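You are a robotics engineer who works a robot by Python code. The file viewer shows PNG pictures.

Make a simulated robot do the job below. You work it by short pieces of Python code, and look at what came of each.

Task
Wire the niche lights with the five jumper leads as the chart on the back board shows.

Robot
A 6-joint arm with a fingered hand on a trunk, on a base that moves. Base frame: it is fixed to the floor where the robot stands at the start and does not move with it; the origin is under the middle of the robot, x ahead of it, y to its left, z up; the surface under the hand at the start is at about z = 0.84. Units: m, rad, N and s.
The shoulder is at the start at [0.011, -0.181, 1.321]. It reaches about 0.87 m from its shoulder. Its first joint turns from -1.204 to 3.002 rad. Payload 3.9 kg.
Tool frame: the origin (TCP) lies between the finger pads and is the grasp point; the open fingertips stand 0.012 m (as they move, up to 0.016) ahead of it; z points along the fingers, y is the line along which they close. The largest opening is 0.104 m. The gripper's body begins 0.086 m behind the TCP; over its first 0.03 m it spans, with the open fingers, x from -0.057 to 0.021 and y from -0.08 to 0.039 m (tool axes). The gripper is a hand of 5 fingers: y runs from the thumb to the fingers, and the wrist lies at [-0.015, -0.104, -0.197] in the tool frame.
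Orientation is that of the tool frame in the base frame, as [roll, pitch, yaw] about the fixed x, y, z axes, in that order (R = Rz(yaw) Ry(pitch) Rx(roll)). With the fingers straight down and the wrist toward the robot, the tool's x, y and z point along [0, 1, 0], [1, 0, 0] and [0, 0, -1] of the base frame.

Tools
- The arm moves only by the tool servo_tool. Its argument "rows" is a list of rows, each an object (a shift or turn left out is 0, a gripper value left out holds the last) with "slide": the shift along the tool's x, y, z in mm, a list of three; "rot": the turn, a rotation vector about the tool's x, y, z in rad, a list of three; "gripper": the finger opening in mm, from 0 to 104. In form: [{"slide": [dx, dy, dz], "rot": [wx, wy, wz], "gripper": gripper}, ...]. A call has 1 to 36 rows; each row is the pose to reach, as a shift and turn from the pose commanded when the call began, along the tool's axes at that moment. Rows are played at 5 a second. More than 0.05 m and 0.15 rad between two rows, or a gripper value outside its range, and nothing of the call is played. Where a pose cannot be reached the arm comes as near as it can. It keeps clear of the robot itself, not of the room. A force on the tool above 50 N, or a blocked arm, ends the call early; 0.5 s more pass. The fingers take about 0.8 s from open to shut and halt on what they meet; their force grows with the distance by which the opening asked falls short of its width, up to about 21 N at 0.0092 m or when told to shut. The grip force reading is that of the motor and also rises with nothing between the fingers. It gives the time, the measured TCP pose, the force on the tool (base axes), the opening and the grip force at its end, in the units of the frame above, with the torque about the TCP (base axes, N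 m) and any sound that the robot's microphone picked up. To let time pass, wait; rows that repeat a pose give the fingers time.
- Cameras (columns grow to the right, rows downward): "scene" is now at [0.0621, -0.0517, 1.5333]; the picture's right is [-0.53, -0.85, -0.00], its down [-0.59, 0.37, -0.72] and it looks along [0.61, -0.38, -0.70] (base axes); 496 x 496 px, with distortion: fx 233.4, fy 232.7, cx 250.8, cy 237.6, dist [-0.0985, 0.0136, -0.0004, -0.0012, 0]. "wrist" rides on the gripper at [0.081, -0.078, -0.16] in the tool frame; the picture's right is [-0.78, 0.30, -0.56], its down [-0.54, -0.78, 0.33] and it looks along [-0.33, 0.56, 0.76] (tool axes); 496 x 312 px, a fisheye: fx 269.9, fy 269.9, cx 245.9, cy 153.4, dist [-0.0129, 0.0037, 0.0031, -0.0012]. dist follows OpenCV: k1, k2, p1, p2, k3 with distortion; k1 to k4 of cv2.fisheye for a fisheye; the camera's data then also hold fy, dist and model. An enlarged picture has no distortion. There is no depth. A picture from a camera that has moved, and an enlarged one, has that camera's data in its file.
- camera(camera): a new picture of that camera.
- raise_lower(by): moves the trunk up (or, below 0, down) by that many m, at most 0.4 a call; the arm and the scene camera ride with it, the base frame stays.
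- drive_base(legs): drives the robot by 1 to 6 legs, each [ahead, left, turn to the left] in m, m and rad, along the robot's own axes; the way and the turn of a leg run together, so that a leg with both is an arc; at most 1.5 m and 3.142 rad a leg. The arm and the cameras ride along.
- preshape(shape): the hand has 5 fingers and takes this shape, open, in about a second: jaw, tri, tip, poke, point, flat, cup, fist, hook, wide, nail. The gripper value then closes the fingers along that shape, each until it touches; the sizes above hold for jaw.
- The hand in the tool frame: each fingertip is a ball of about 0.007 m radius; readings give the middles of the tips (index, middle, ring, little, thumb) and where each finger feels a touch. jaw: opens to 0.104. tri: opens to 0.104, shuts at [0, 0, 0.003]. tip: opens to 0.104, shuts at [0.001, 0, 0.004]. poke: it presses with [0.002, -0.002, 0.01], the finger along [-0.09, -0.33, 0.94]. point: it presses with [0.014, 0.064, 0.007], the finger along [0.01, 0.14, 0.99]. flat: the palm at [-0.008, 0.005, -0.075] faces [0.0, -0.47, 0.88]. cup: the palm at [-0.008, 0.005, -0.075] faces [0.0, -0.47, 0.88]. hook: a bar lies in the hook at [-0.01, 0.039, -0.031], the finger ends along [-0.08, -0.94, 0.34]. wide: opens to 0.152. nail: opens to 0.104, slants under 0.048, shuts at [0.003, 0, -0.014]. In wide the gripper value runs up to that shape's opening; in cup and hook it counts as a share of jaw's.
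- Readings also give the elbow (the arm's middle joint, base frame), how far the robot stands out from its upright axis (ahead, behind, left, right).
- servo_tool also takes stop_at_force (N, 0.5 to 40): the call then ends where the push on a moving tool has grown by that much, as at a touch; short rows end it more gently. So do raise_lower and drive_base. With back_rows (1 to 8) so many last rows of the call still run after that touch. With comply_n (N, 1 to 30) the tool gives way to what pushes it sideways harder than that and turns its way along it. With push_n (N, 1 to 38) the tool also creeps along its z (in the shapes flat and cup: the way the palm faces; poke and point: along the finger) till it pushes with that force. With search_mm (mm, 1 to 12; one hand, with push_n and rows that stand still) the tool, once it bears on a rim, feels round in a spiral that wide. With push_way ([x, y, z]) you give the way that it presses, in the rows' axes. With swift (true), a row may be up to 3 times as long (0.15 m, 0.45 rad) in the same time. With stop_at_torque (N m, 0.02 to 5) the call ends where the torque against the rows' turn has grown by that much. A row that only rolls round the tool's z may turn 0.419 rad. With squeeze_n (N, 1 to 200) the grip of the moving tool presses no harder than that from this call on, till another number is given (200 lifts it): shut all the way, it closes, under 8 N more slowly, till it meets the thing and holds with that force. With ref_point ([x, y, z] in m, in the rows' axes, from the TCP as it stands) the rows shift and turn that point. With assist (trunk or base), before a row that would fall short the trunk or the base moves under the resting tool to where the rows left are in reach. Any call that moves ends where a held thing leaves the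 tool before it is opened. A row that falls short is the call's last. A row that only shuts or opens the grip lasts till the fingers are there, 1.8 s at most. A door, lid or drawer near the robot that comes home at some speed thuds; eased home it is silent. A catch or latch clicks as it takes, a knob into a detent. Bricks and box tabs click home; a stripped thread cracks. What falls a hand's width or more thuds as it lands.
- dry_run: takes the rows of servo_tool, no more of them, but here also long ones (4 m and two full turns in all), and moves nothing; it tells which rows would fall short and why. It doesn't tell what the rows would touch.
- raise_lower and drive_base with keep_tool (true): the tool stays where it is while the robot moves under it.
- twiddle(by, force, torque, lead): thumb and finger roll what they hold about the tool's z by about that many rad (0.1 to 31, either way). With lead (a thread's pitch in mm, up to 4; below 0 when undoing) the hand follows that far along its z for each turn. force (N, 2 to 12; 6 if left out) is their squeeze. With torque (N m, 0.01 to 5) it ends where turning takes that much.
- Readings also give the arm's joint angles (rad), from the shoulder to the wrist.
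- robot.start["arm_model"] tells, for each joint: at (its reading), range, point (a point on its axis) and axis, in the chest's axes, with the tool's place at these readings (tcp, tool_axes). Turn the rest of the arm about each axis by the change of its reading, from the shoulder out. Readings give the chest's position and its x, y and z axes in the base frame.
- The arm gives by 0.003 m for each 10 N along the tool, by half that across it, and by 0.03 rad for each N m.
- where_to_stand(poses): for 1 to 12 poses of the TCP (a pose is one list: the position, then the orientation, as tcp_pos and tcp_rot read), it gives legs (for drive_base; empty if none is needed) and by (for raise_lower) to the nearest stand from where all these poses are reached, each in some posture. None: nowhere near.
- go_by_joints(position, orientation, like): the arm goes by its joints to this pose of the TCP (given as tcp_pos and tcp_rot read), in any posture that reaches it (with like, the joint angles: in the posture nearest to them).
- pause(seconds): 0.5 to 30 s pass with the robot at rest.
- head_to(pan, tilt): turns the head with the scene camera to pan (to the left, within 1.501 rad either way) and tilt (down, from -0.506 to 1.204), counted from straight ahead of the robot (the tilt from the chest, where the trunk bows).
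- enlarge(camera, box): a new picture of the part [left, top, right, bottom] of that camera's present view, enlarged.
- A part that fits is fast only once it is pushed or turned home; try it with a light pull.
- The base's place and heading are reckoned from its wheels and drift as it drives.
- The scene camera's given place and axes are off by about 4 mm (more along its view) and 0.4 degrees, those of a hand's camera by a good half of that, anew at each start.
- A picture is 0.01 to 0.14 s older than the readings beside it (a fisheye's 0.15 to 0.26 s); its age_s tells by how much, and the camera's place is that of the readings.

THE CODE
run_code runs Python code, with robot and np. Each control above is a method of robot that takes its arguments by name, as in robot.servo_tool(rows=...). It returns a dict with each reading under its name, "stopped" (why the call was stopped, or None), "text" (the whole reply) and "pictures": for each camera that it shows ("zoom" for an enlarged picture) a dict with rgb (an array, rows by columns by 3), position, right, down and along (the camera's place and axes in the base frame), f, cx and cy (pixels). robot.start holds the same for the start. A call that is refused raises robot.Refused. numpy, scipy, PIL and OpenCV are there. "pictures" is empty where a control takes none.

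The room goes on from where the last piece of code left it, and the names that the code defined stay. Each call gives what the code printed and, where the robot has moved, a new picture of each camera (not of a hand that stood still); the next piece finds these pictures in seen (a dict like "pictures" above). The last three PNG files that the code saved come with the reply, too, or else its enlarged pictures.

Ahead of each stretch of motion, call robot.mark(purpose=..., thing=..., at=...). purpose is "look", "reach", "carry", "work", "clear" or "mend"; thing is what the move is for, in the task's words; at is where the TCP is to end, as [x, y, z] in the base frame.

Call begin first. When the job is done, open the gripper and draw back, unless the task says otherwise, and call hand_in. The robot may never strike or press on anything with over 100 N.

Request:
begin()

```text
The code runs in /workdir/runs/start0.
time_s: 0.0
tcp_pos: [0.3631, -0.6653, 1.2931]
tcp_rot: [3.141, -0.002, 1.571]
wrist_force: [0.5, 0.3, 0.2]
wrist_torque: [0.02, 0.01, 0.01]
opening: 0.1036
gripper_force: 0.1
shape: jaw
fingertips: [[0.0056, 0.0587, 0.0033], [-0.0108, 0.0588, 0.0038], [-0.0285, 0.0595, 0.0001], [-0.043, 0.0566, -0.0188], [0.0003, -0.0597, 0.0024]]
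joint angles: [0.712, 1.503, 0.0, 1.326, 1.487, -1.614, -0.246]
elbow: [0.0445, -0.513, 1.324]
trunk travel left (down, up): [-0.423, 0.035]
robot x, y, heading: [-0.0008, -0.0018, 0.001]
stands out: [0.439, 0.284, 0.284, 0.728]
chest position: [-0.0292, -0.0061, 1.3205]
chest axes: [[1.0, 0.0, -0.0039], [0.0, 1.0, 0.0048], [0.0039, -0.0048, 1.0]]
head pan, tilt: [-0.564, 0.768]
at 0 s; pictures: scene, wrist
```

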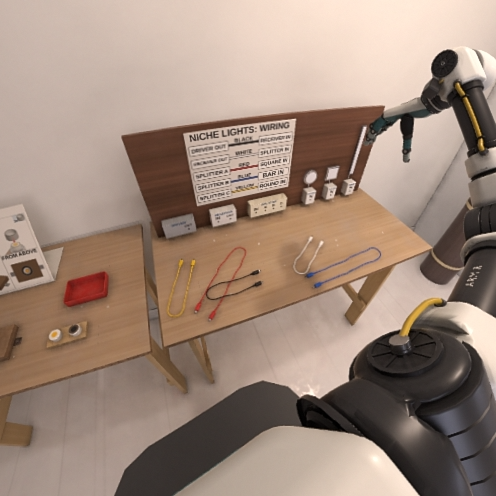

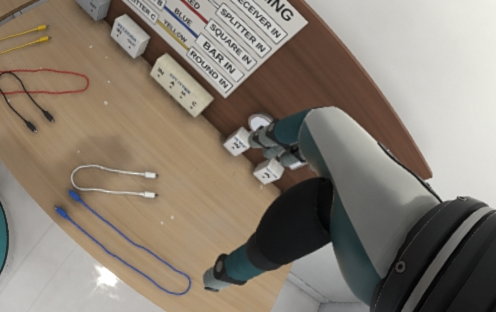

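```python
import json
from PIL import Image
print(robot.start.keys())
print(robot.start['arm_model'])
for k,v in robot.start['pictures'].items():
    print(k,{a:b for a,b in v.items() if a!='rgb'})
r=robot.enlarge(camera='scene',box=[175,110,305,215])
r=robot.enlarge(camera='scene',box=[155,180,295,255])
r=robot.enlarge(camera='scene',box=[285,115,385,215])
print(r['text'])
```

```text
dict_keys(['stopped', 'text', 'time_s', 'tcp_pos', 'tcp_rot', 'wrist_force', 'wrist_torque', 'opening', 'gripper_force', 'shape', 'fingertips', 'joint angles', 'elbow', 'trunk travel left (down, up)', 'robot x, y, heading', 'stands out', 'chest position', 'chest axes', 'head pan, tilt', 'pictures', 'arm_model'])
{'at': [0.7114, 1.50238, 0.0, 1.32697, 1.48667, -1.61391, -0.24592], 'range': [[-1.15192, 2.96706], [-0.40143, 2.56563], [0.0, 0.0], [0.03491, 2.51327], [-2.86234, 2.86234], [-2.00713, 2.00713], [-3.00197, 3.00197]], 'point': [[0.04, -0.1053, 0.0016], [0.04, -0.175, 0.0019], [0.0444, -0.274, -0.0028], [0.0774, -0.5051, 0.0058], [0.1456, -0.5571, 0.0601], [0.2873, -0.6661, 0.1797], [0.3206, -0.6665, 0.1359]], 'axis': [[0.0, -1.0, 0.0048], [-0.7575, -0.0031, -0.6529], [0.0, 0.0, 0.0], [-0.6514, -0.0648, 0.756], [0.7458, -0.238, 0.6222], [-0.1938, -0.9711, -0.1391], [0.6045, -0.0066, -0.7965]], 'slides': [False, False, False, False, False, False, False], 'tcp': [0.3924, -0.6528, -0.0173], 'tool_axes': [[-0.0002, 1.0, -0.0084], [1.0, 0.0002, 0.0034], [0.0034, -0.0084, -1.0]]}
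scene {'position': array([ 0.0621, -0.0517,  1.5333]), 'right': array([-0.5341, -0.8454, -0.0019]), 'down': array([-0.5903,  0.3745, -0.7151]), 'along': array([ 0.6053, -0.3807, -0.6991]), 'f': 233.4, 'cx': 250.8, 'cy': 237.6, 'fy': 232.7, 'dist': array([-0.0985,  0.0136, -0.0004, -0.0012,  0.    ]), 'model': 'radial', 'age_s': 0.114}
wrist {'position': array([ 0.2851, -0.586 ,  1.4532]), 'right': array([ 0.297 , -0.7771,  0.5549]), 'down': array([-0.7764, -0.5348, -0.3334]), 'along': array([ 0.5559, -0.3318, -0.7622]), 'f': 269.9, 'cx': 245.9, 'cy': 153.4, 'fy': 269.9, 'dist': array([-0.0129,  0.0037,  0.0031, -0.0012]), 'model': 'fisheye', 'age_s': 0.165}
4.55 times; it has an f, cx and cy of its own
at 0 s; pictures: 002_zoom.png, 003_zoom.png, 004_zoom.png
```

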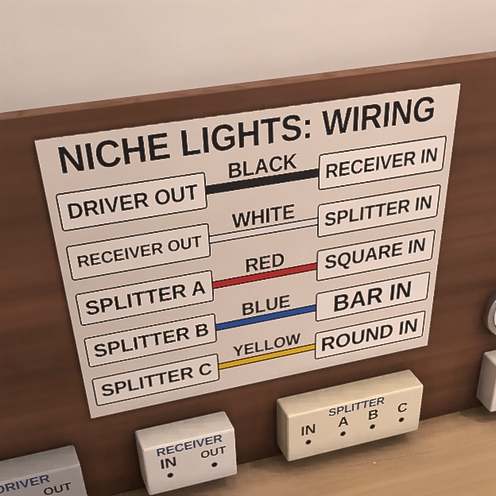

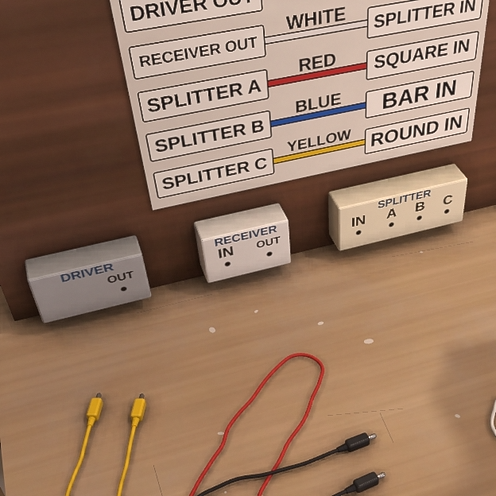

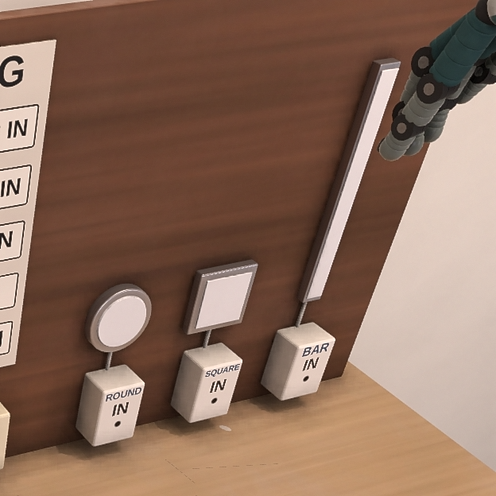

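```python
r=robot.enlarge(camera='scene',box=[160,240,270,330])
print({a:b for a,b in r['pictures']['zoom'].items() if a!='rgb'}, r['pictures']['zoom']['rgb'].shape)
r=robot.enlarge(camera='scene',box=[285,215,390,300])
r=robot.enlarge(camera='wrist',box=[40,140,200,300])
print({a:b for a,b in r['pictures']['zoom'].items() if a!='rgb'}, r['pictures']['zoom']['rgb'].shape)
```

```text
{'position': array([ 0.0621, -0.0517,  1.5333]), 'right': array([-0.5341, -0.8454, -0.0019]), 'down': array([-0.5903,  0.3745, -0.7151]), 'along': array([ 0.6053, -0.3807, -0.6991]), 'f': 1023.4, 'cx': 410.0, 'cy': 33.0, 'age_s': 0.114} (496, 496, 3)
{'position': array([ 0.2851, -0.586 ,  1.4532]), 'right': array([ 0.297 , -0.7771,  0.5549]), 'down': array([-0.7764, -0.5348, -0.3334]), 'along': array([ 0.5559, -0.3318, -0.7622]), 'f': 521.8, 'cx': 585.5, 'cy': 55.6, 'age_s': 0.165} (496, 496, 3)
at 0 s; pictures: 005_zoom.png, 006_zoom.png, 007_zoom.png
```

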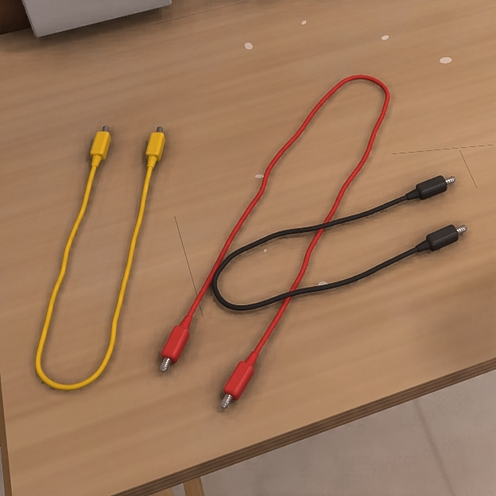

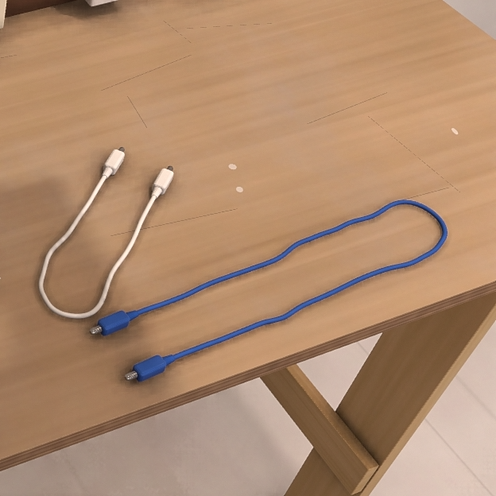

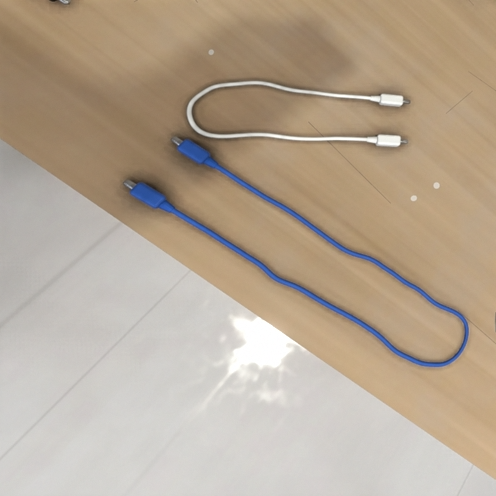

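```python
import cv2, pickle
from scipy.spatial.transform import Rotation as Rot
from PIL import Image, ImageDraw
np.set_printoptions(precision=4,suppress=True,linewidth=160)
def ray(p,u,v):
    fx=p['f']; fy=p.get('fy',fx)
    if 'dist' in p and p.get('dist') is not None:
        K=np.array([[fx,0,p['cx']],[0,fy,p['cy']],[0,0,1]])
        pt=np.array([[[u,v]]],float)
        if p.get('model')=='fisheye':
            x,y=cv2.fisheye.undistortPoints(pt,K,np.array(p['dist'],float))[0,0]
        else:
            x,y=cv2.undistortPointsIter(pt,K,np.array(p['dist'],float),None,None,(3,100,1e-9))[0,0]
    else:
        x=(u-p['cx'])/fx; y=(v-p['cy'])/fy
    d=x*np.array(p['right'])+y*np.array(p['down'])+np.array(p['along'])
    return np.array(p['position']),d/np.linalg.norm(d)
def proj(p,X):
    X=np.array(X,float)-np.array(p['position'])
    c=np.array([X@p['right'],X@p['down'],X@p['along']])
    fx=p['f']; fy=p.get('fy',fx)
    if 'dist' in p and p.get('dist') is not None:
        K=np.array([[fx,0,p['cx']],[0,fy,p['cy']],[0,0,1]])
        if p.get('model')=='fisheye':
            return cv2.fisheye.projectPoints(c.reshape(1,1,3),np.zeros(3),np.zeros(3),K,np.array(p['dist'],float))[0][0,0]
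        return cv2.projectPoints(c.reshape(1,1,3),np.zeros(3),np.zeros(3),K,np.array(p['dist'],float))[0][0,0]
    return np.array([p['cx']+fx*c[0]/c[2],p['cy']+fy*c[1]/c[2]])
def onplane(p,u,v,z,ax=2):
    o,d=ray(p,u,v); return o+d*(z-o[ax])/d[ax]
def tri(*obs):
    A=np.zeros((3,3)); b=np.zeros(3); rs=[]
    for p,u,v in obs:
        o,d=ray(p,u,v); M=np.eye(3)-np.outer(d,d); A+=M; b+=M@o; rs.append((o,M))
    X=np.linalg.solve(A,b)
    return X,[round(float(np.linalg.norm(M@(X-o)))*1000,2) for o,M in rs]
Z={}
def zoom(cam,box,name=None):
    r=robot.enlarge(camera=cam,box=[float(b) for b in box]); z=r['pictures']['zoom']
    if name: Z[name]=z
    return z
def save(zs,fn,scale=1):
    if not isinstance(zs,(list,tuple)): zs=[zs]
    ims=[z['rgb'] if isinstance(z,dict) else z for z in zs]
    h=max(i.shape[0] for i in ims)
    ims=[np.pad(i,((0,h-i.shape[0]),(0,0),(0,0))) for i in ims]
    im=Image.fromarray(np.hstack(ims).astype(np.uint8))
    if scale!=1: im=im.resize((int(im.width*scale),int(im.height*scale)),Image.LANCZOS)
    im.save(fn)
a=zoom('scene',[170,250,210,290],'s_yel')
b=zoom('scene',[185,295,225,335],'s_red')
c=zoom('scene',[235,255,275,295],'s_blk')
d=zoom('scene',[295,225,335,265],'s_wht')
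e=zoom('scene',[293,260,333,300],'s_blu')
for k in Z: print(k,Z[k]['f'],Z[k]['cx'],Z[k]['cy'],Z[k]['rgb'].shape)
save([a,b],'a.png');save([c,d],'b.png');save([e,zoom('wrist',[125,160,175,210],'w_wht')],'c.png')
```

```text
s_yel 2813.7 989.4 -149.1 (496, 496, 3)
s_red 2738.9 795.4 -680.6 (496, 496, 3)
s_blk 2856.2 196.1 -213.8 (496, 496, 3)
s_wht 2813.7 -535.4 156.8 (496, 496, 3)
s_blu 2779.2 -504.6 -266.9 (496, 496, 3)
at 0 s; pictures: a.png, b.png, c.png
```

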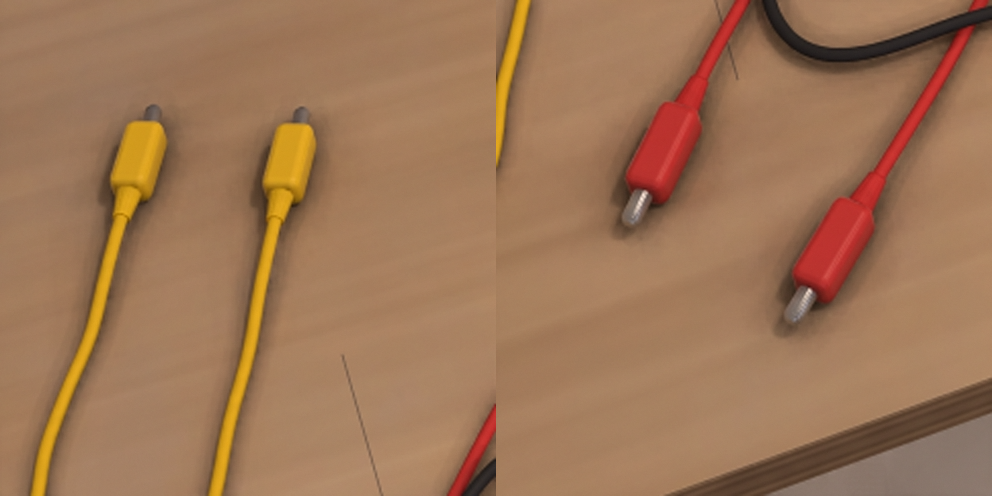

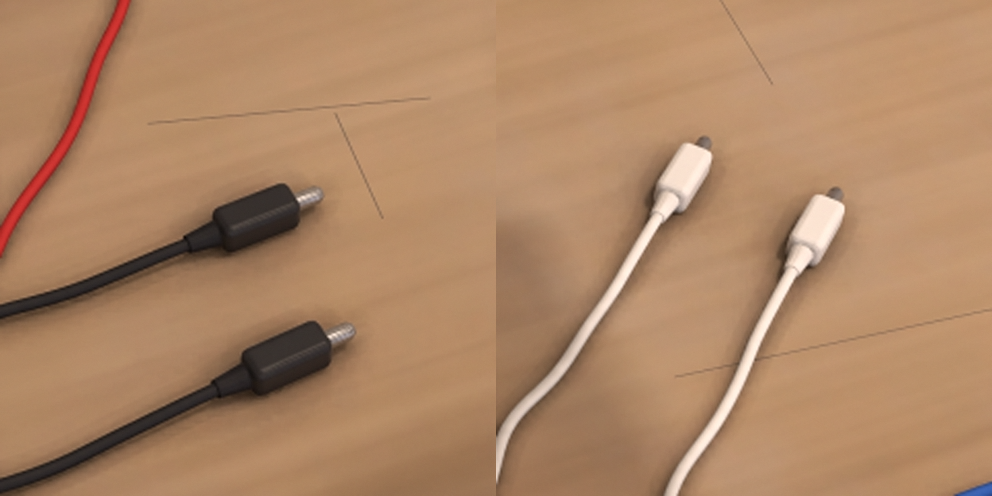

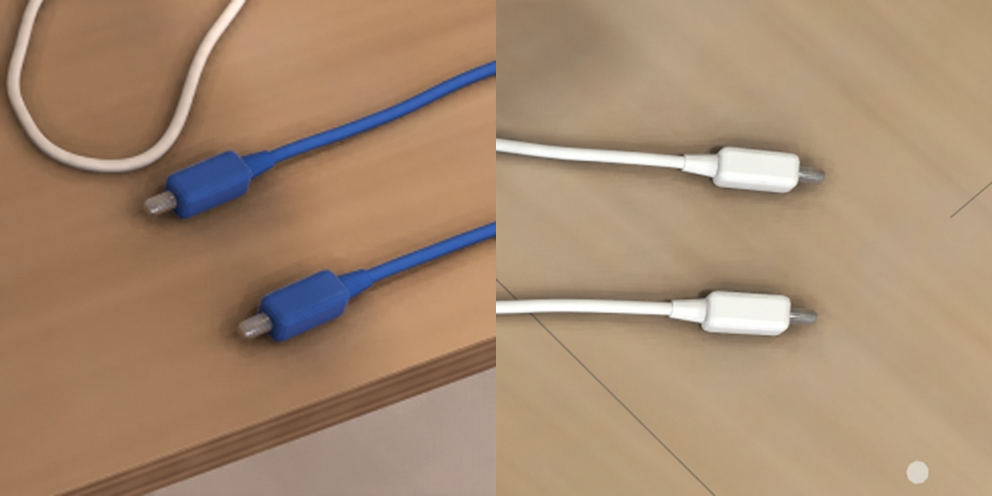

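```python
a=zoom('scene',[160,205,200,245],'s_drv')
b=zoom('scene',[203,196,243,236],'s_rcv')
c=zoom('scene',[245,185,290,230],'s_spl')
d=zoom('scene',[298,170,358,215],'s_lmp')
e=zoom('wrist',[100,10,160,70],'w_rcv')
f=zoom('wrist',[145,48,220,123],'w_spl')
g=zoom('wrist',[215,115,295,195],'w_lmp')
save([a,b,c],'a.png');save([d,g],'b.png');save([e,f],'c.png')
```

```text
at 0 s; pictures: a.png, b.png, c.png
```

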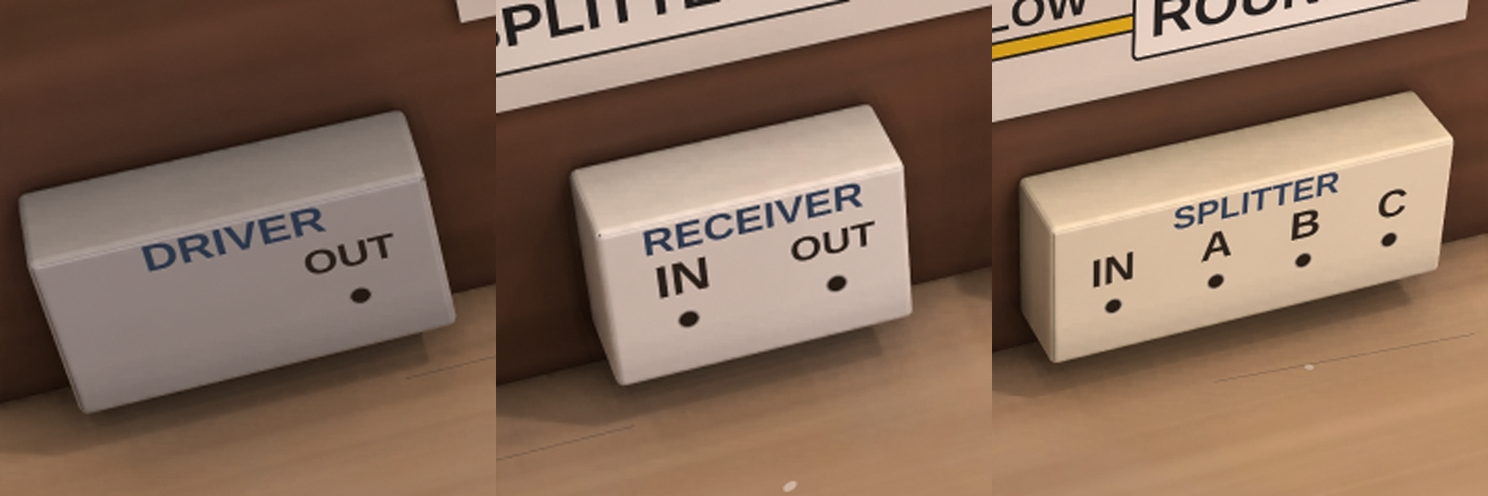

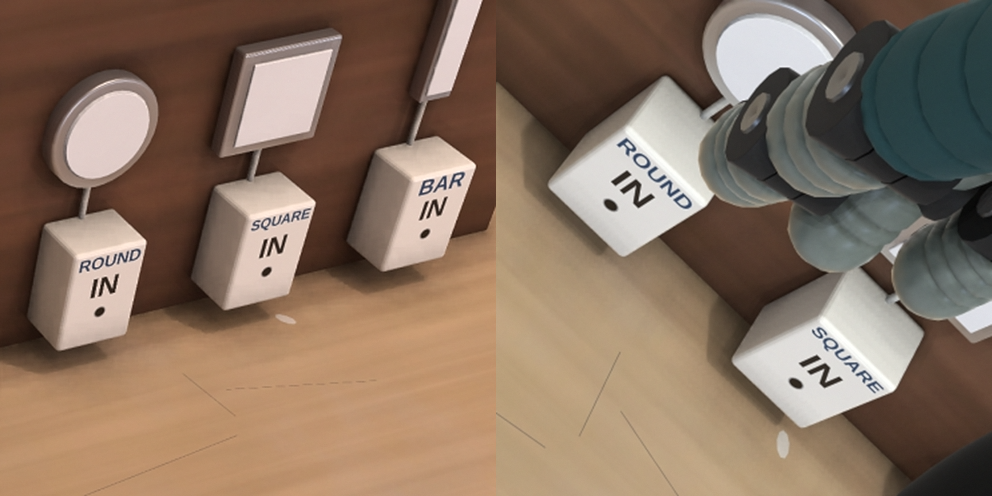

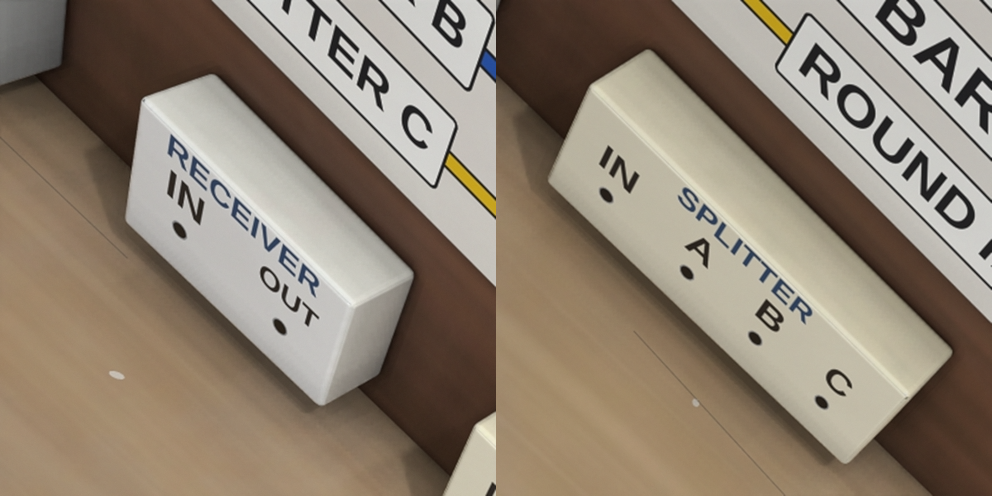

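```python
def dark(z,u,v,r=14):
    g=z['rgb'].astype(float).mean(2)
    u=int(round(u));v=int(round(v))
    P=g[v-r:v+r+1,u-r:u+r+1]
    bg=np.percentile(P,80); mn=P.min()
    m=(P<(bg+mn)/2).astype(np.uint8)
    n,lab=cv2.connectedComponents(m)
    ys,xs=np.nonzero(m); i=np.argmin((xs-r)**2+(ys-r)**2); k=lab[ys[i],xs[i]]
    mm=cv2.dilate((lab==k).astype(np.uint8),np.ones((3,3),np.uint8))>0
    w=np.clip((bg-P)/(bg-mn),0,1)*mm
    yy,xx=np.mgrid[:2*r+1,:2*r+1]
    return (u-r+(w*xx).sum()/w.sum(), v-r+(w*yy).sum()/w.sum())
obs={
'drv':[('s_drv',360,295)],
'rin':[('s_rcv',688-496,319),('w_rcv',180,230)],
'rout':[('s_rcv',836-496,283),('w_rcv',280,326)],
'sin':[('s_spl',1113-992,306),('w_spl',607-496,195)],
'A':[('s_spl',1215-992,281),('w_spl',686-496,272)],
'B':[('s_spl',1303-992,260),('w_spl',755-496,338)],
'C':[('s_spl',1389-992,240),('w_spl',821-496,402)],
'round':[('s_lmp',99,311),('w_lmp',611-496,205)],
'square':[('s_lmp',266,271),('w_lmp',796-496,383)],
'bar':[('s_lmp',425,233)]}
OB={}
for k,l in obs.items():
    OB[k]=[(Z[n],)+dark(Z[n],u,v) for n,u,v in l]
    if len(l)>1: print(k,tri(*OB[k]))
print('marks')
print(tri((Z['s_rcv'],790-496,486),(Z['w_rcv'],116,375)))
print(tri((Z['s_spl'],1309-992,367),(Z['w_spl'],696-496,403)))
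print(tri((Z['s_lmp'],286,319),(Z['w_lmp'],783-496,444)))
print('white tips')
print(tri((Z['s_wht'],706-496,139),(Z['w_wht'],822-496,176)))
print(tri((Z['s_wht'],838-496,189),(Z['w_wht'],815-496,317)))
print(tri((Z['s_wht'],660-496,217),(Z['w_wht'],685-496,163)))
print(tri((Z['s_wht'],793-496,269),(Z['w_wht'],672-496,309)))
```

```text
rin (array([ 0.7912, -0.3444,  0.8751]), [0.29, 0.29])
rout (array([ 0.7802, -0.3978,  0.8752]), [0.37, 0.37])
sin (array([ 0.7557, -0.5164,  0.8756]), [0.57, 0.57])
A (array([ 0.7465, -0.5619,  0.8757]), [0.64, 0.64])
B (array([ 0.7384, -0.6014,  0.8758]), [0.7, 0.7])
C (array([ 0.7303, -0.6409,  0.8759]), [0.75, 0.75])
round (array([ 0.6983, -0.7965,  0.8758]), [0.85, 0.85])
square (array([ 0.6736, -0.9149,  0.8764]), [0.97, 0.97])
marks
(array([ 0.7397, -0.3538,  0.8301]), [0.37, 0.37])
(array([ 0.7225, -0.5969,  0.8301]), [0.72, 0.72])
(array([ 0.6697, -0.9443,  0.8313]), [0.84, 0.84])
white tips
(array([ 0.5293, -0.6593,  0.8376]), [0.75, 0.75])
(array([ 0.4855, -0.6804,  0.8381]), [0.77, 0.77])
(array([ 0.5099, -0.6196,  0.8367]), [0.33, 0.33])
(array([ 0.4661, -0.6401,  0.8378]), [0.68, 0.68])
at 0 s; pictures: none, as the robot has not moved
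```

```python
S0={k:tri(*v)[0] for k,v in OB.items() if len(v)>1}
P=np.array(list(S0.values()))
c=P.mean(0); d=np.linalg.svd(P[:,:2]-c[:2])[2][0]; d=d*np.sign(d[1])
ang=np.arctan2(-d[0],d[1]); print(np.degrees(ang))
RT=Rot.from_euler('z',ang).as_matrix()
T=lambda X:RT.T@np.array(X)
for k in ['drv','bar']:
    S0[k]=onplane(*OB[k][0],0.875 if k=='drv' else 0.8766)
for k,v in S0.items(): print(k,v,T(v))
zt=0.830
sc=robot.start['pictures']['scene']
print('edge',T(onplane(Z['s_red'],670-496,494,zt)),T(onplane(Z['s_red'],495,378,zt)),T(onplane(Z['s_blu'],60,494,zt)),T(onplane(Z['s_blu'],494,338,zt)))
print('corners',[T(onplane(sc,u,v,zt)) for u,v in [(163,347),(432,247),(357,186),(148,240)]])
print('board foot',T(onplane(Z['s_rcv'],0,385,zt)),T(onplane(Z['s_lmp'],0,348,zt)))
pl={'y1':('s_yel',(154,107),(122,216)),'y2':('s_yel',(302,109),(276,219)),
'r1':('s_red',(629-496,222),(703-496,77)),'r2':('s_red',(791-496,319),(879-496,174)),
'k1':('s_blk',(322,193),(187,244)),'k2':('s_blk',(354,329),(215,389)),
'w1':('s_wht',(706-496,139),(660-496,217)),'w2':('s_wht',(838-496,189),(793-496,269)),
'b1':('s_blu',(146,208),(273,158)),'b2':('s_blu',(239,331),(369,276))}
PL0={}
for k,(n,a,b) in pl.items():
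    A=onplane(Z[n],*a,zt+0.006);B=onplane(Z[n],*b,zt+0.006)
    PL0[k]=(A,B)
    print(k,A,T(A),'len',round(np.linalg.norm(A-B),4),'yaw',round(np.degrees(np.arctan2(*(A-B)[1::-1])),1),'yawT',round(np.degrees(np.arctan2(*T(A-B)[1::-1])),1))
def topdown(p,xr,yr,z,res=0.001,R=None):
    R=RT if R is None else R
    xs=np.arange(xr[1],xr[0],-res); ys=np.arange(yr[1],yr[0],-res)
    X,Y=np.meshgrid(xs,ys,indexing='ij')
    W=np.stack([X,Y,np.full_like(X,z)],-1)@R.T-np.array(p['position'])
    c=np.stack([W@p['right'],W@p['down'],W@p['along']],-1)
    x=c[...,0]/c[...,2];y=c[...,1]/c[...,2]
    if p.get('dist') is not None:
        k=p['dist']; r2=x*x+y*y
        if p.get('model')=='fisheye':
            r=np.sqrt(r2);t=np.arctan(r);s=t*(1+k[0]*t**2+k[1]*t**4+k[2]*t**6+k[3]*t**8)/np.maximum(r,1e-9);x=x*s;y=y*s
        else:
            s=1+k[0]*r2+k[1]*r2**2; x,y=x*s+2*k[2]*x*y+k[3]*(r2+2*x*x),y*s+k[2]*(r2+2*y*y)+2*k[3]*x*y
    u=p['cx']+p['f']*x; v=p['cy']+p.get('fy',p['f'])*y
    u[c[...,2]<=0]=-10
    return cv2.remap(p['rgb'],u.astype(np.float32),v.astype(np.float32),cv2.INTER_CUBIC)
zl=zoom('scene',[140,180,300,340],'s_L'); zr=zoom('scene',[275,150,440,315],'s_R')
im=np.maximum(topdown(zl,(0.35,0.95),(-1.05,0.2),zt),0)
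im2=topdown(zr,(0.35,0.95),(-1.05,0.2),zt)
im=np.where(im.sum(2,keepdims=True)>0,im,im2).copy()
for x in np.arange(0.4,0.95,0.1):
    r=int((0.95-x)*1000); im[r,::4]=255; cv2.putText(im,'%.1f'%x,(0,r-2),0,0.4,(255,255,255))
for y in np.arange(-1.0,0.2,0.1):
    cc=int((0.2-y)*1000); im[::4,cc]=255; cv2.putText(im,'%.1f'%y,(cc+2,595),0,0.4,(255,255,255))
save(im,'a.png')
```

```text
-11.635483803514886
rin [ 0.7912 -0.3444  0.8751] [ 0.8444 -0.1777  0.8751]
rout [ 0.7802 -0.3978  0.8752] [ 0.8444 -0.2323  0.8752]
sin [ 0.7557 -0.5164  0.8756] [ 0.8444 -0.3534  0.8756]
A [ 0.7465 -0.5619  0.8757] [ 0.8445 -0.3998  0.8757]
B [ 0.7384 -0.6014  0.8758] [ 0.8445 -0.4401  0.8758]
C [ 0.7303 -0.6409  0.8759] [ 0.8445 -0.4804  0.8759]
round [ 0.6983 -0.7965  0.8758] [ 0.8446 -0.6393  0.8758]
square [ 0.6736 -0.9149  0.8764] [ 0.8443 -0.7602  0.8764]
drv [ 0.8175 -0.2177  0.875 ] [ 0.8446 -0.0484  0.875 ]
bar [ 0.6505 -1.0341  0.8766] [ 0.8457 -0.8816  0.8766]
edge [0.3996 0.0093 0.83  ] [ 0.3998 -0.0759  0.83  ] [ 0.4004 -0.3312  0.83  ] [ 0.4007 -0.4764  0.83  ]
corners [array([0.3991, 0.1195, 0.83  ]), array([ 0.4063, -1.0153,  0.83  ]), array([ 0.9269, -1.0134,  0.83  ]), array([0.8891, 0.1327, 0.83  ])]
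board foot [ 0.8865 -0.1113  0.83  ] [ 0.8871 -0.6003  0.83  ]
y1 [ 0.7106 -0.139   0.836 ] [0.724  0.0072 0.836 ] len 0.0447 yaw -33.0 yawT -21.3
y2 [ 0.684  -0.1793  0.836 ] [ 0.7061 -0.0376  0.836 ] len 0.045 yaw -32.6 yawT -21.0
r1 [ 0.4651 -0.0911  0.836 ] [0.4739 0.0045 0.836 ] len 0.046 yaw 130.8 yawT 142.4
r2 [ 0.4163 -0.1168  0.836 ] [ 0.4312 -0.0304  0.836 ] len 0.0458 yaw 123.4 yawT 135.0
k1 [ 0.4953 -0.3691  0.836 ] [ 0.5596 -0.2616  0.836 ] len 0.0453 yaw -97.4 yawT -85.8
k2 [ 0.4492 -0.3492  0.836 ] [ 0.5104 -0.2514  0.836 ] len 0.0456 yaw -95.5 yawT -83.8
w1 [ 0.5311 -0.6607  0.836 ] [ 0.6535 -0.54    0.836 ] len 0.0453 yaw -63.2 yawT -51.6
w2 [ 0.4876 -0.6822  0.836 ] [ 0.6152 -0.5698  0.836 ] len 0.0453 yaw -64.1 yawT -52.5
b1 [ 0.384  -0.4884  0.836 ] [ 0.4747 -0.4009  0.836 ] len 0.0465 yaw 81.6 yawT 93.2
b2 [ 0.3361 -0.4817  0.836 ] [ 0.4264 -0.404   0.836 ] len 0.0467 yaw 82.0 yawT 93.7
at 0 s; pictures: a.png
```

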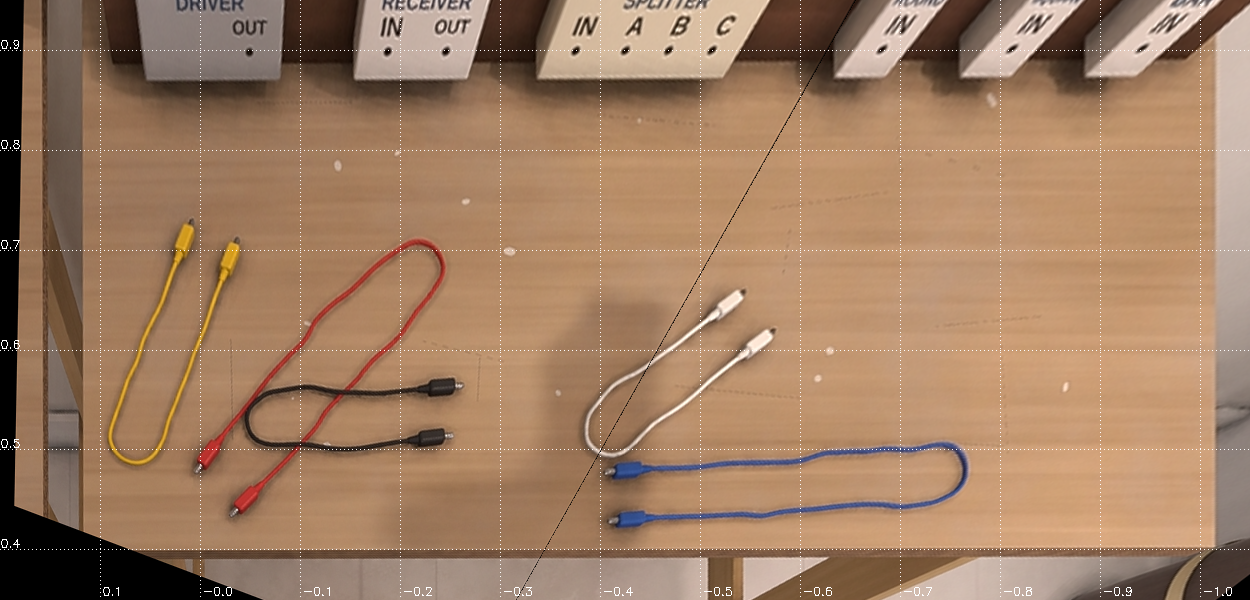

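```python
from scipy.optimize import least_squares
AM=robot.start['arm_model']
q_at=np.array(AM['at']); AP=np.array(AM['point']); AX=np.array(AM['axis']); RNG=np.array(AM['range'])
AX=np.array([a/np.linalg.norm(a) if np.linalg.norm(a)>0 else a for a in AX])
tcp0=np.array(AM['tcp']); R0=Rot.from_matrix(np.array(AM['tool_axes']).T).as_matrix()
def rotm(a,t):
    K=np.array([[0,-a[2],a[1]],[a[2],0,-a[0]],[-a[1],a[0],0]]); return np.eye(3)+np.sin(t)*K+(1-np.cos(t))*K@K
JI=[0,1,3,4,5,6]
def fk(q,full=False):
    R=np.eye(3);t=np.zeros(3);pts=[];axs=[]
    for i in JI:
        pts.append(R@AP[i]+t);axs.append(R@AX[i])
        Ri=rotm(AX[i],q[i]-q_at[i]); t=t+R@(AP[i]-Ri@AP[i]); R=R@Ri
    p=R@tcp0+t; Rt=R@R0
    return (p,Rt,np.array(pts),np.array(axs)) if full else (p,Rt)
def ik(p,R,q0,it=60):
    q=np.array(q0,float)
    for _ in range(it):
        pc,Rc,pts,axs=fk(q,True)
        e=np.r_[p-pc,0.25*Rot.from_matrix(R@Rc.T).as_rotvec()]
        if np.linalg.norm(e)<2e-5: break
        J=np.vstack([np.cross(axs,pc-pts).T,0.25*axs.T])
        dq=J.T@np.linalg.solve(J@J.T+1e-4*np.eye(6),e)
        m=np.abs(dq).max()
        if m>0.4: dq*=0.4/m
        q[JI]+=dq; q=np.clip(q,RNG[:,0],RNG[:,1])
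    return q,np.linalg.norm(e)
st=robot.start
CH=np.array(st['chest position']); CR=np.array(st['chest axes']).T
p,R=fk(st['joint angles']); print(CH+CR@p, st['tcp_pos'])
def Rtool(yaw,th):
    # plug points along yaw (base frame); tool tilted forward by th
    x=np.array([np.cos(th),0,np.sin(th)]);z=np.array([np.sin(th),0,-np.cos(th)]);y=np.cross(z,x)
    return Rot.from_euler('z',yaw).as_matrix()@np.c_[x,y,z]
def pose6(p,R): return [float(v) for v in list(p)+list(Rot.from_matrix(R).as_euler('xyz'))]
nT=RT[:,0]; lT=RT[:,1]
th=np.radians(28)
def gp(k):
    A,B=PL0[k]; d=(A-B)/np.linalg.norm(A-B); return A-0.024*d, np.arctan2(d[1],d[0])
for name,ks,ss in [('black',['k1','k2'],['drv','rin']),('white',['w1','w2'],['rout','sin']),('red',['r1','r2'],['A','square']),('blue',['b1','b2'],['B','bar']),('yellow',['y1','y2'],['C','round'])]:
    poses=[pose6(gp(k)[0],Rtool(gp(k)[1],th)) for k in ks]+[pose6(S0[s]-0.012*nT,Rtool(ang,th)) for s in ss]
    r=robot.where_to_stand(poses=poses); print(name,r['text'])
```

```text
[ 0.3629 -0.6591  1.2988] [0.3631, -0.6653, 1.2931]
black legs: [[0.15, 0.075, 0.0]]
by: -0.3
white legs: [[0.15, 0.0, 0.0]]
by: -0.2
red legs: [[0.075, -0.15, 0.0], [0.0, 0.0, 0.262]]
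by: -0.3
blue legs: [[0.075, -0.45, 0.0]]
by: -0.1
yellow legs: None
by: None
at 0 s; pictures: scene, wrist
```

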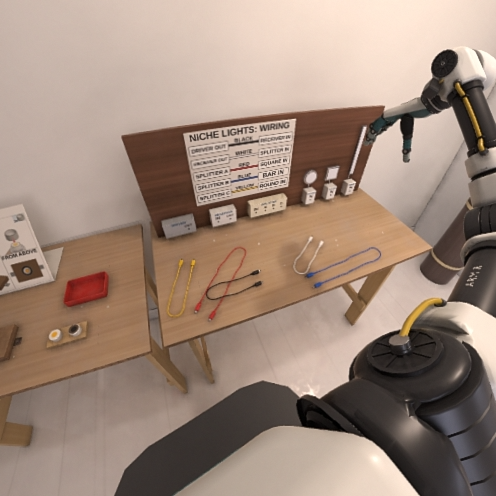

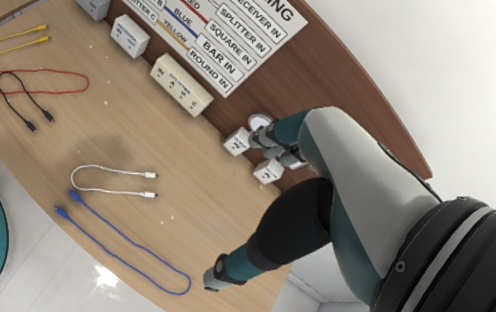

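```python
import time
def chest_at(bx,by,hd,dz):
    # base in T frame, heading relative to T
    Rz=Rot.from_euler('z',hd+ang).as_matrix()
    return RT@np.array([bx,by,0])+Rz@np.array([-0.0284,-0.0043,1.3205+dz]), Rz@CR
def solve(p,R,ch,seed):
    c,Rc=ch
    return ik(Rc.T@(p-c),Rc.T@R,seed)
def margin(q):
    return min(min(q[i]-RNG[i,0],RNG[i,1]-q[i]) for i in JI)
rng=np.random.default_rng(0)
def allsol(p,R,ch,n=25):
    out=[]
    for _ in range(n):
        s=RNG[:,0]+rng.random(7)*(RNG[:,1]-RNG[:,0])
        q,e=solve(p,R,ch,s)
        if e<1e-3 and not any(np.abs(q-o).max()<0.05 for o in out): out.append(q)
    return out
ch=chest_at(0.09,0.05,np.radians(10),-0.2)
t0=time.time()
for nm,p,R in [('drv',S0['drv']-0.012*nT,Rtool(ang,th)),('rin',S0['rin']-0.012*nT,Rtool(ang,th)),('sin',S0['sin']-0.012*nT,Rtool(ang,th)),('k1',gp('k1')[0],Rtool(gp('k1')[1],th)),('r1',gp('r1')[0],Rtool(gp('r1')[1],th)),('y1',gp('y1')[0],Rtool(gp('y1')[1],th))]:
    for q in allsol(p,R,ch):
        pts=fk(q,True)[2]
        print(nm,q,round(margin(q),2),'elbow',T(ch[0]+ch[1]@pts[2]),'wrist',T(ch[0]+ch[1]@pts[4]))
print(time.time()-t0)
```

```text
drv [ 1.1769 -0.1915  0.      0.4097 -0.8494 -1.4375  2.1345] 0.21 elbow [ 0.428  -0.0085  1.0231] wrist [0.7267 0.056  1.0421]
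drv [ 1.118  -0.0501  0.      0.8145  2.3874  1.5929 -1.3393] 0.35 elbow [ 0.4348 -0.0544  1.0025] wrist [0.7268 0.056  1.0422]
rin [ 1.0297  0.0113  0.      0.7312 -0.717  -1.4351  1.8841] 0.41 elbow [ 0.4271 -0.0764  0.9754] wrist [ 0.7265 -0.0733  1.0423]
rin [ 0.9996  0.1937  0.      1.0261  2.5841  1.5802 -1.5068] 0.28 elbow [ 0.428  -0.1371  0.9698] wrist [ 0.7266 -0.0734  1.0423]
sin [ 1.0457  0.31    0.      0.6657 -0.4895 -1.2638  1.7185] 0.63 elbow [ 0.4329 -0.1741  0.9881] wrist [ 0.7265 -0.249   1.0428]
sin [ 1.0226  0.5134  0.      0.8604  2.851   1.3705 -1.6252] 0.01 elbow [ 0.4179 -0.2392  0.9956] wrist [ 0.7266 -0.249   1.0428]
r1 [ 0.2571  0.3362  0.      2.1819  1.1605 -1.8333  0.0771] 0.17 elbow [ 0.257  -0.2134  0.8265] wrist [ 0.5131 -0.1574  1.0031]
r1 [ 0.2932  0.5011  0.      1.7819 -1.8788  1.654   2.8902] 0.11 elbow [ 0.2699 -0.2617  0.8517] wrist [ 0.5132 -0.1574  1.0031]
y1 [ 0.8333 -0.3091  0.      1.2102  2.0326  1.9782 -1.1331] 0.03 elbow [0.3639 0.0185 0.9306] wrist [0.6411 0.1516 1.0032]
3.903412342071533
at 0 s; pictures: none, as the robot has not moved
```

```python
a=zoom('scene',[350,35,496,181],'s_hand')
im=a['rgb'].copy()
Rs=Rot.from_euler('xyz',st['tcp_rot']).as_matrix(); ps=np.array(st['tcp_pos'])
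for pt in [[0.081,-0.078,-0.16],[0,0,0],[-0.015,-0.104,-0.197]]+st['fingertips']:
    u,v=proj(a,ps+Rs@np.array(pt)); cv2.circle(im,(int(u),int(v)),3,(255,0,0),-1)
b=zoom('scene',[100,280,330,496])
c=zoom('scene',[130,250,450,420])
save(im,'a.png',2); save([b,c],'b.png')
```

```text
at 0 s; pictures: a.png, b.png
```

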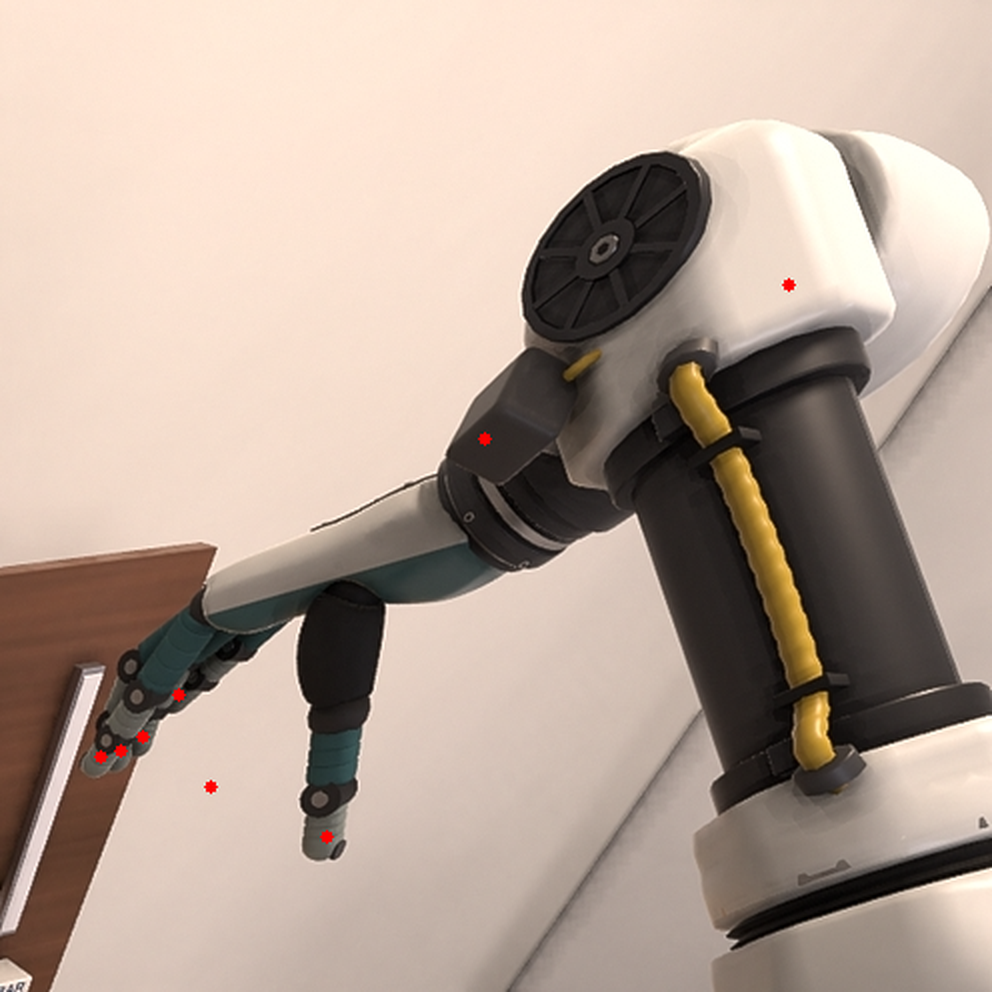

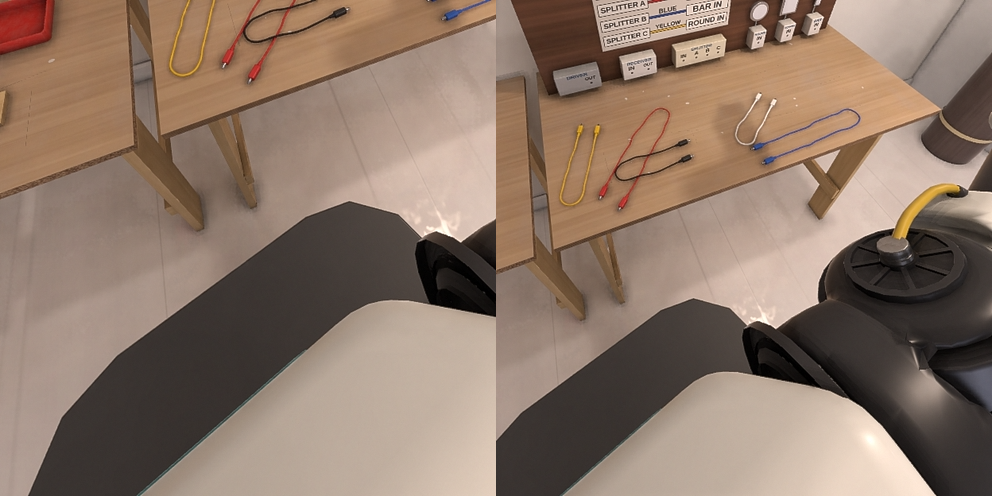

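```python
print('feet',[T(onplane(sc,u,v,0)) for u,v in [(213,382),(352,324),(187,391)]])
print('board top',T(onplane(sc,121,134,0.887*1,2)))
o,d=ray(sc,122,134); print(T(o)+T(d)*(0.887-T(o)[0])/T(d)[0])
th=np.radians(30)
tasks={}
for s in ['drv','rin','rout','sin','A','B','C','round','square','bar']: tasks[s]=(S0[s]-0.010*nT,Rtool(ang,th))
for k in PL0: tasks[k]=(gp(k)[0],Rtool(gp(k)[1],th))
seeds=[np.array(s) for s in ([1.03,0.2,0,0.73,-0.6,-1.4,1.8],[0.4,0.4,0,1.8,1.1,-1.5,0.1],[0.8,0.8,0,1.2,0,-1.2,1.5],[0.6,0.3,0,1.3,-0.6,-1.6,2.6])]
def quality(q,ch):
    pts=fk(q,True)[2]; el=T(ch[0]+ch[1]@pts[2])
    clr=np.hypot(max(0.40-el[0],0),max(el[2]-0.83,0))
    return min(margin(q),q[3]-0.25),clr
def best(p,R,ch):
    b=None
    for s in seeds:
        c,Rc=ch
        q,e=ik(Rc.T@(p-c),Rc.T@R,s,25)
        if e<1e-3 and q[5]<0:
            m,clr=quality(q,ch)
            return m,clr,q
    return None
t0=time.time()
for hd,dz in [(0,-0.15),(20,-0.15),(40,-0.15),(20,-0.05),(40,-0.05)]:
    for by in [0.3,0.15,0.0,-0.15,-0.3,-0.45,-0.6]:
        ch=chest_at(0.07,by,np.radians(hd),dz)
        s=''
        for k,(p,R) in tasks.items():
            if k[1]=='2': continue
            w=p+R@np.array([-0.015,-0.104,-0.197])
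            if np.linalg.norm(w-ch[0]-ch[1]@AP[1])>0.66: continue
            b=best(p,R,ch)
            if b and b[0]>0.05: s+=' %s:%.2f%s'%(k,b[0],'' if b[1]>0.11 else '!')
        print(hd,dz,by,s)
print(time.time()-t0)
```

```text
feet [array([0.4747, 0.0506, 0.    ]), array([ 0.4798, -0.944 ,  0.    ]), array([0.4773, 0.206 , 0.    ])]
board top [2.173  0.2819 0.887 ]
[0.887  0.0832 1.2819]
Traceback (most recent call last):
  File "code10", line 29, in <module>
    if k[1]=='2': continue
       ~^^^
IndexError: string index out of range
at 0 s; pictures: none, as the robot has not moved
```

```python
t0=time.time()
for hd,dz in [(0,-0.15),(20,-0.15),(40,-0.15),(20,-0.05),(40,-0.05)]:
    for by in [0.3,0.15,0.0,-0.15,-0.3,-0.45,-0.6]:
        ch=chest_at(0.07,by,np.radians(hd),dz)
        s=''
        for k,(p,R) in tasks.items():
            if k[-1]=='2': continue
            w=p+R@np.array([-0.015,-0.104,-0.197])
            if np.linalg.norm(w-ch[0]-ch[1]@AP[1])>0.66: continue
            b=best(p,R,ch)
            if b and b[0]>0.05: s+=' %s:%.2f%s'%(k,b[0],'' if b[1]>0.11 else '!')
        print(hd,dz,by,s)
print(time.time()-t0)
```

```text
0 -0.15 0.3  y1:0.26 r1:0.20
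0 -0.15 0.15  r1:0.14 b1:0.72
0 -0.15 0.0  w1:0.22 b1:0.61
0 -0.15 -0.15  w1:0.18 b1:0.35
0 -0.15 -0.3  w1:0.07 b1:0.22
0 -0.15 -0.45 
0 -0.15 -0.6 
20 -0.15 0.3  drv:0.54 rin:0.17 y1:0.22!
20 -0.15 0.15  drv:0.50 rin:0.56 rout:0.50 y1:0.19 r1:0.48
20 -0.15 0.0  rin:0.47 rout:0.54 sin:0.54 A:0.47 B:0.36 C:0.15 y1:0.11 r1:0.39 w1:0.14
20 -0.15 -0.15  rout:0.20 sin:0.51 A:0.56 B:0.57 C:0.55 round:0.06 r1:0.15
20 -0.15 -0.3  A:0.27 B:0.40 C:0.48 round:0.55 square:0.28
20 -0.15 -0.45  round:0.49 square:0.57 bar:0.37 b1:0.06
20 -0.15 -0.6  square:0.45 bar:0.56
40 -0.15 0.3  drv:0.54 rin:0.75 rout:0.57
40 -0.15 0.15  drv:0.35 rin:0.49 rout:0.62 sin:0.72 A:0.44
40 -0.15 0.0  drv:0.35 rin:0.34 rout:0.37 sin:0.55 A:0.67 B:0.71 C:0.75
40 -0.15 -0.15  rin:0.36 rout:0.34 sin:0.35 A:0.38 B:0.43 C:0.50 round:0.77 r1:0.31!
40 -0.15 -0.3  rout:0.22 sin:0.35 A:0.33 B:0.33 C:0.34 round:0.52 square:0.71 r1:0.22
40 -0.15 -0.45  A:0.34 B:0.38 C:0.36 round:0.34 square:0.46 bar:0.72
40 -0.15 -0.6  round:0.35 square:0.33 bar:0.42
20 -0.05 0.3  drv:0.12 y1:0.45 r1:0.73
20 -0.05 0.15  drv:0.11 rin:0.17 y1:0.34 r1:0.68 b1:0.24
20 -0.05 0.0  rout:0.17 sin:0.12 r1:0.54 w1:0.36
20 -0.05 -0.15  sin:0.13 A:0.19 B:0.20 C:0.17 r1:0.20 w1:0.16
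20 -0.05 -0.3  C:0.06 round:0.15 w1:0.07 b1:0.30
20 -0.05 -0.45  round:0.09 square:0.20 b1:0.16
20 -0.05 -0.6  bar:0.19
40 -0.05 0.3  drv:0.74 rin:0.39 y1:0.23 k1:0.19
40 -0.05 0.15  drv:0.59 rin:0.73 rout:0.70 sin:0.17 y1:0.15
40 -0.05 0.0  drv:0.44 rin:0.58 rout:0.61 sin:0.74 A:0.67 B:0.56 C:0.38 y1:0.19 r1:0.42
40 -0.05 -0.15  rin:0.37 rout:0.55 sin:0.59 A:0.63 B:0.67 C:0.73 round:0.31 r1:0.53
40 -0.05 -0.3  sin:0.46 A:0.56 B:0.57 C:0.58 round:0.75 square:0.49 r1:0.25
40 -0.05 -0.45  B:0.16 C:0.38 round:0.58 square:0.70 bar:0.58 r1:0.08 b1:0.25
40 -0.05 -0.6  round:0.41 square:0.57 bar:0.66
7.001475811004639
at 0 s; pictures: none, as the robot has not moved
```

```python
robot.mark(purpose='reach',thing='black lead, first plug',at=[float(v) for v in gp('k1')[0]])
r=robot.preshape(shape='tip'); print(r['text'])
a=zoom('scene',[355,85,435,165],'s_hand')
save(a,'a.png',2)
```

```text
time_s: 0.9
tcp_pos: [0.363, -0.6651, 1.2931]
tcp_rot: [3.141, -0.002, 1.571]
wrist_force: [0.2, 0.2, 1.2]
wrist_torque: [0.02, 0.0, 0.0]
opening: 0.1034
gripper_force: 0.1
shape: tip
fingertips: [[0.0007, 0.0585, 0.0024], [-0.0089, -0.0041, -0.042], [-0.0251, -0.008, -0.051], [-0.0376, -0.0085, -0.0546], [0.0003, -0.0597, 0.0024]]
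joint angles: [0.716, 1.499, 0.0, 1.326, 1.484, -1.618, -0.246]
elbow: [0.0472, -0.5123, 1.3219]
trunk travel left (down, up): [-0.423, 0.035]
robot x, y, heading: [-0.0008, -0.0018, 0.001]
stands out: [0.43, 0.284, 0.284, 0.728]
chest position: [-0.0292, -0.0061, 1.3205]
chest axes: [[1.0, 0.0, -0.0039], [0.0, 1.0, 0.0048], [0.0039, -0.0048, 1.0]]
head pan, tilt: [-0.564, 0.768]
at 1 s; pictures: scene, wrist, a.png
```

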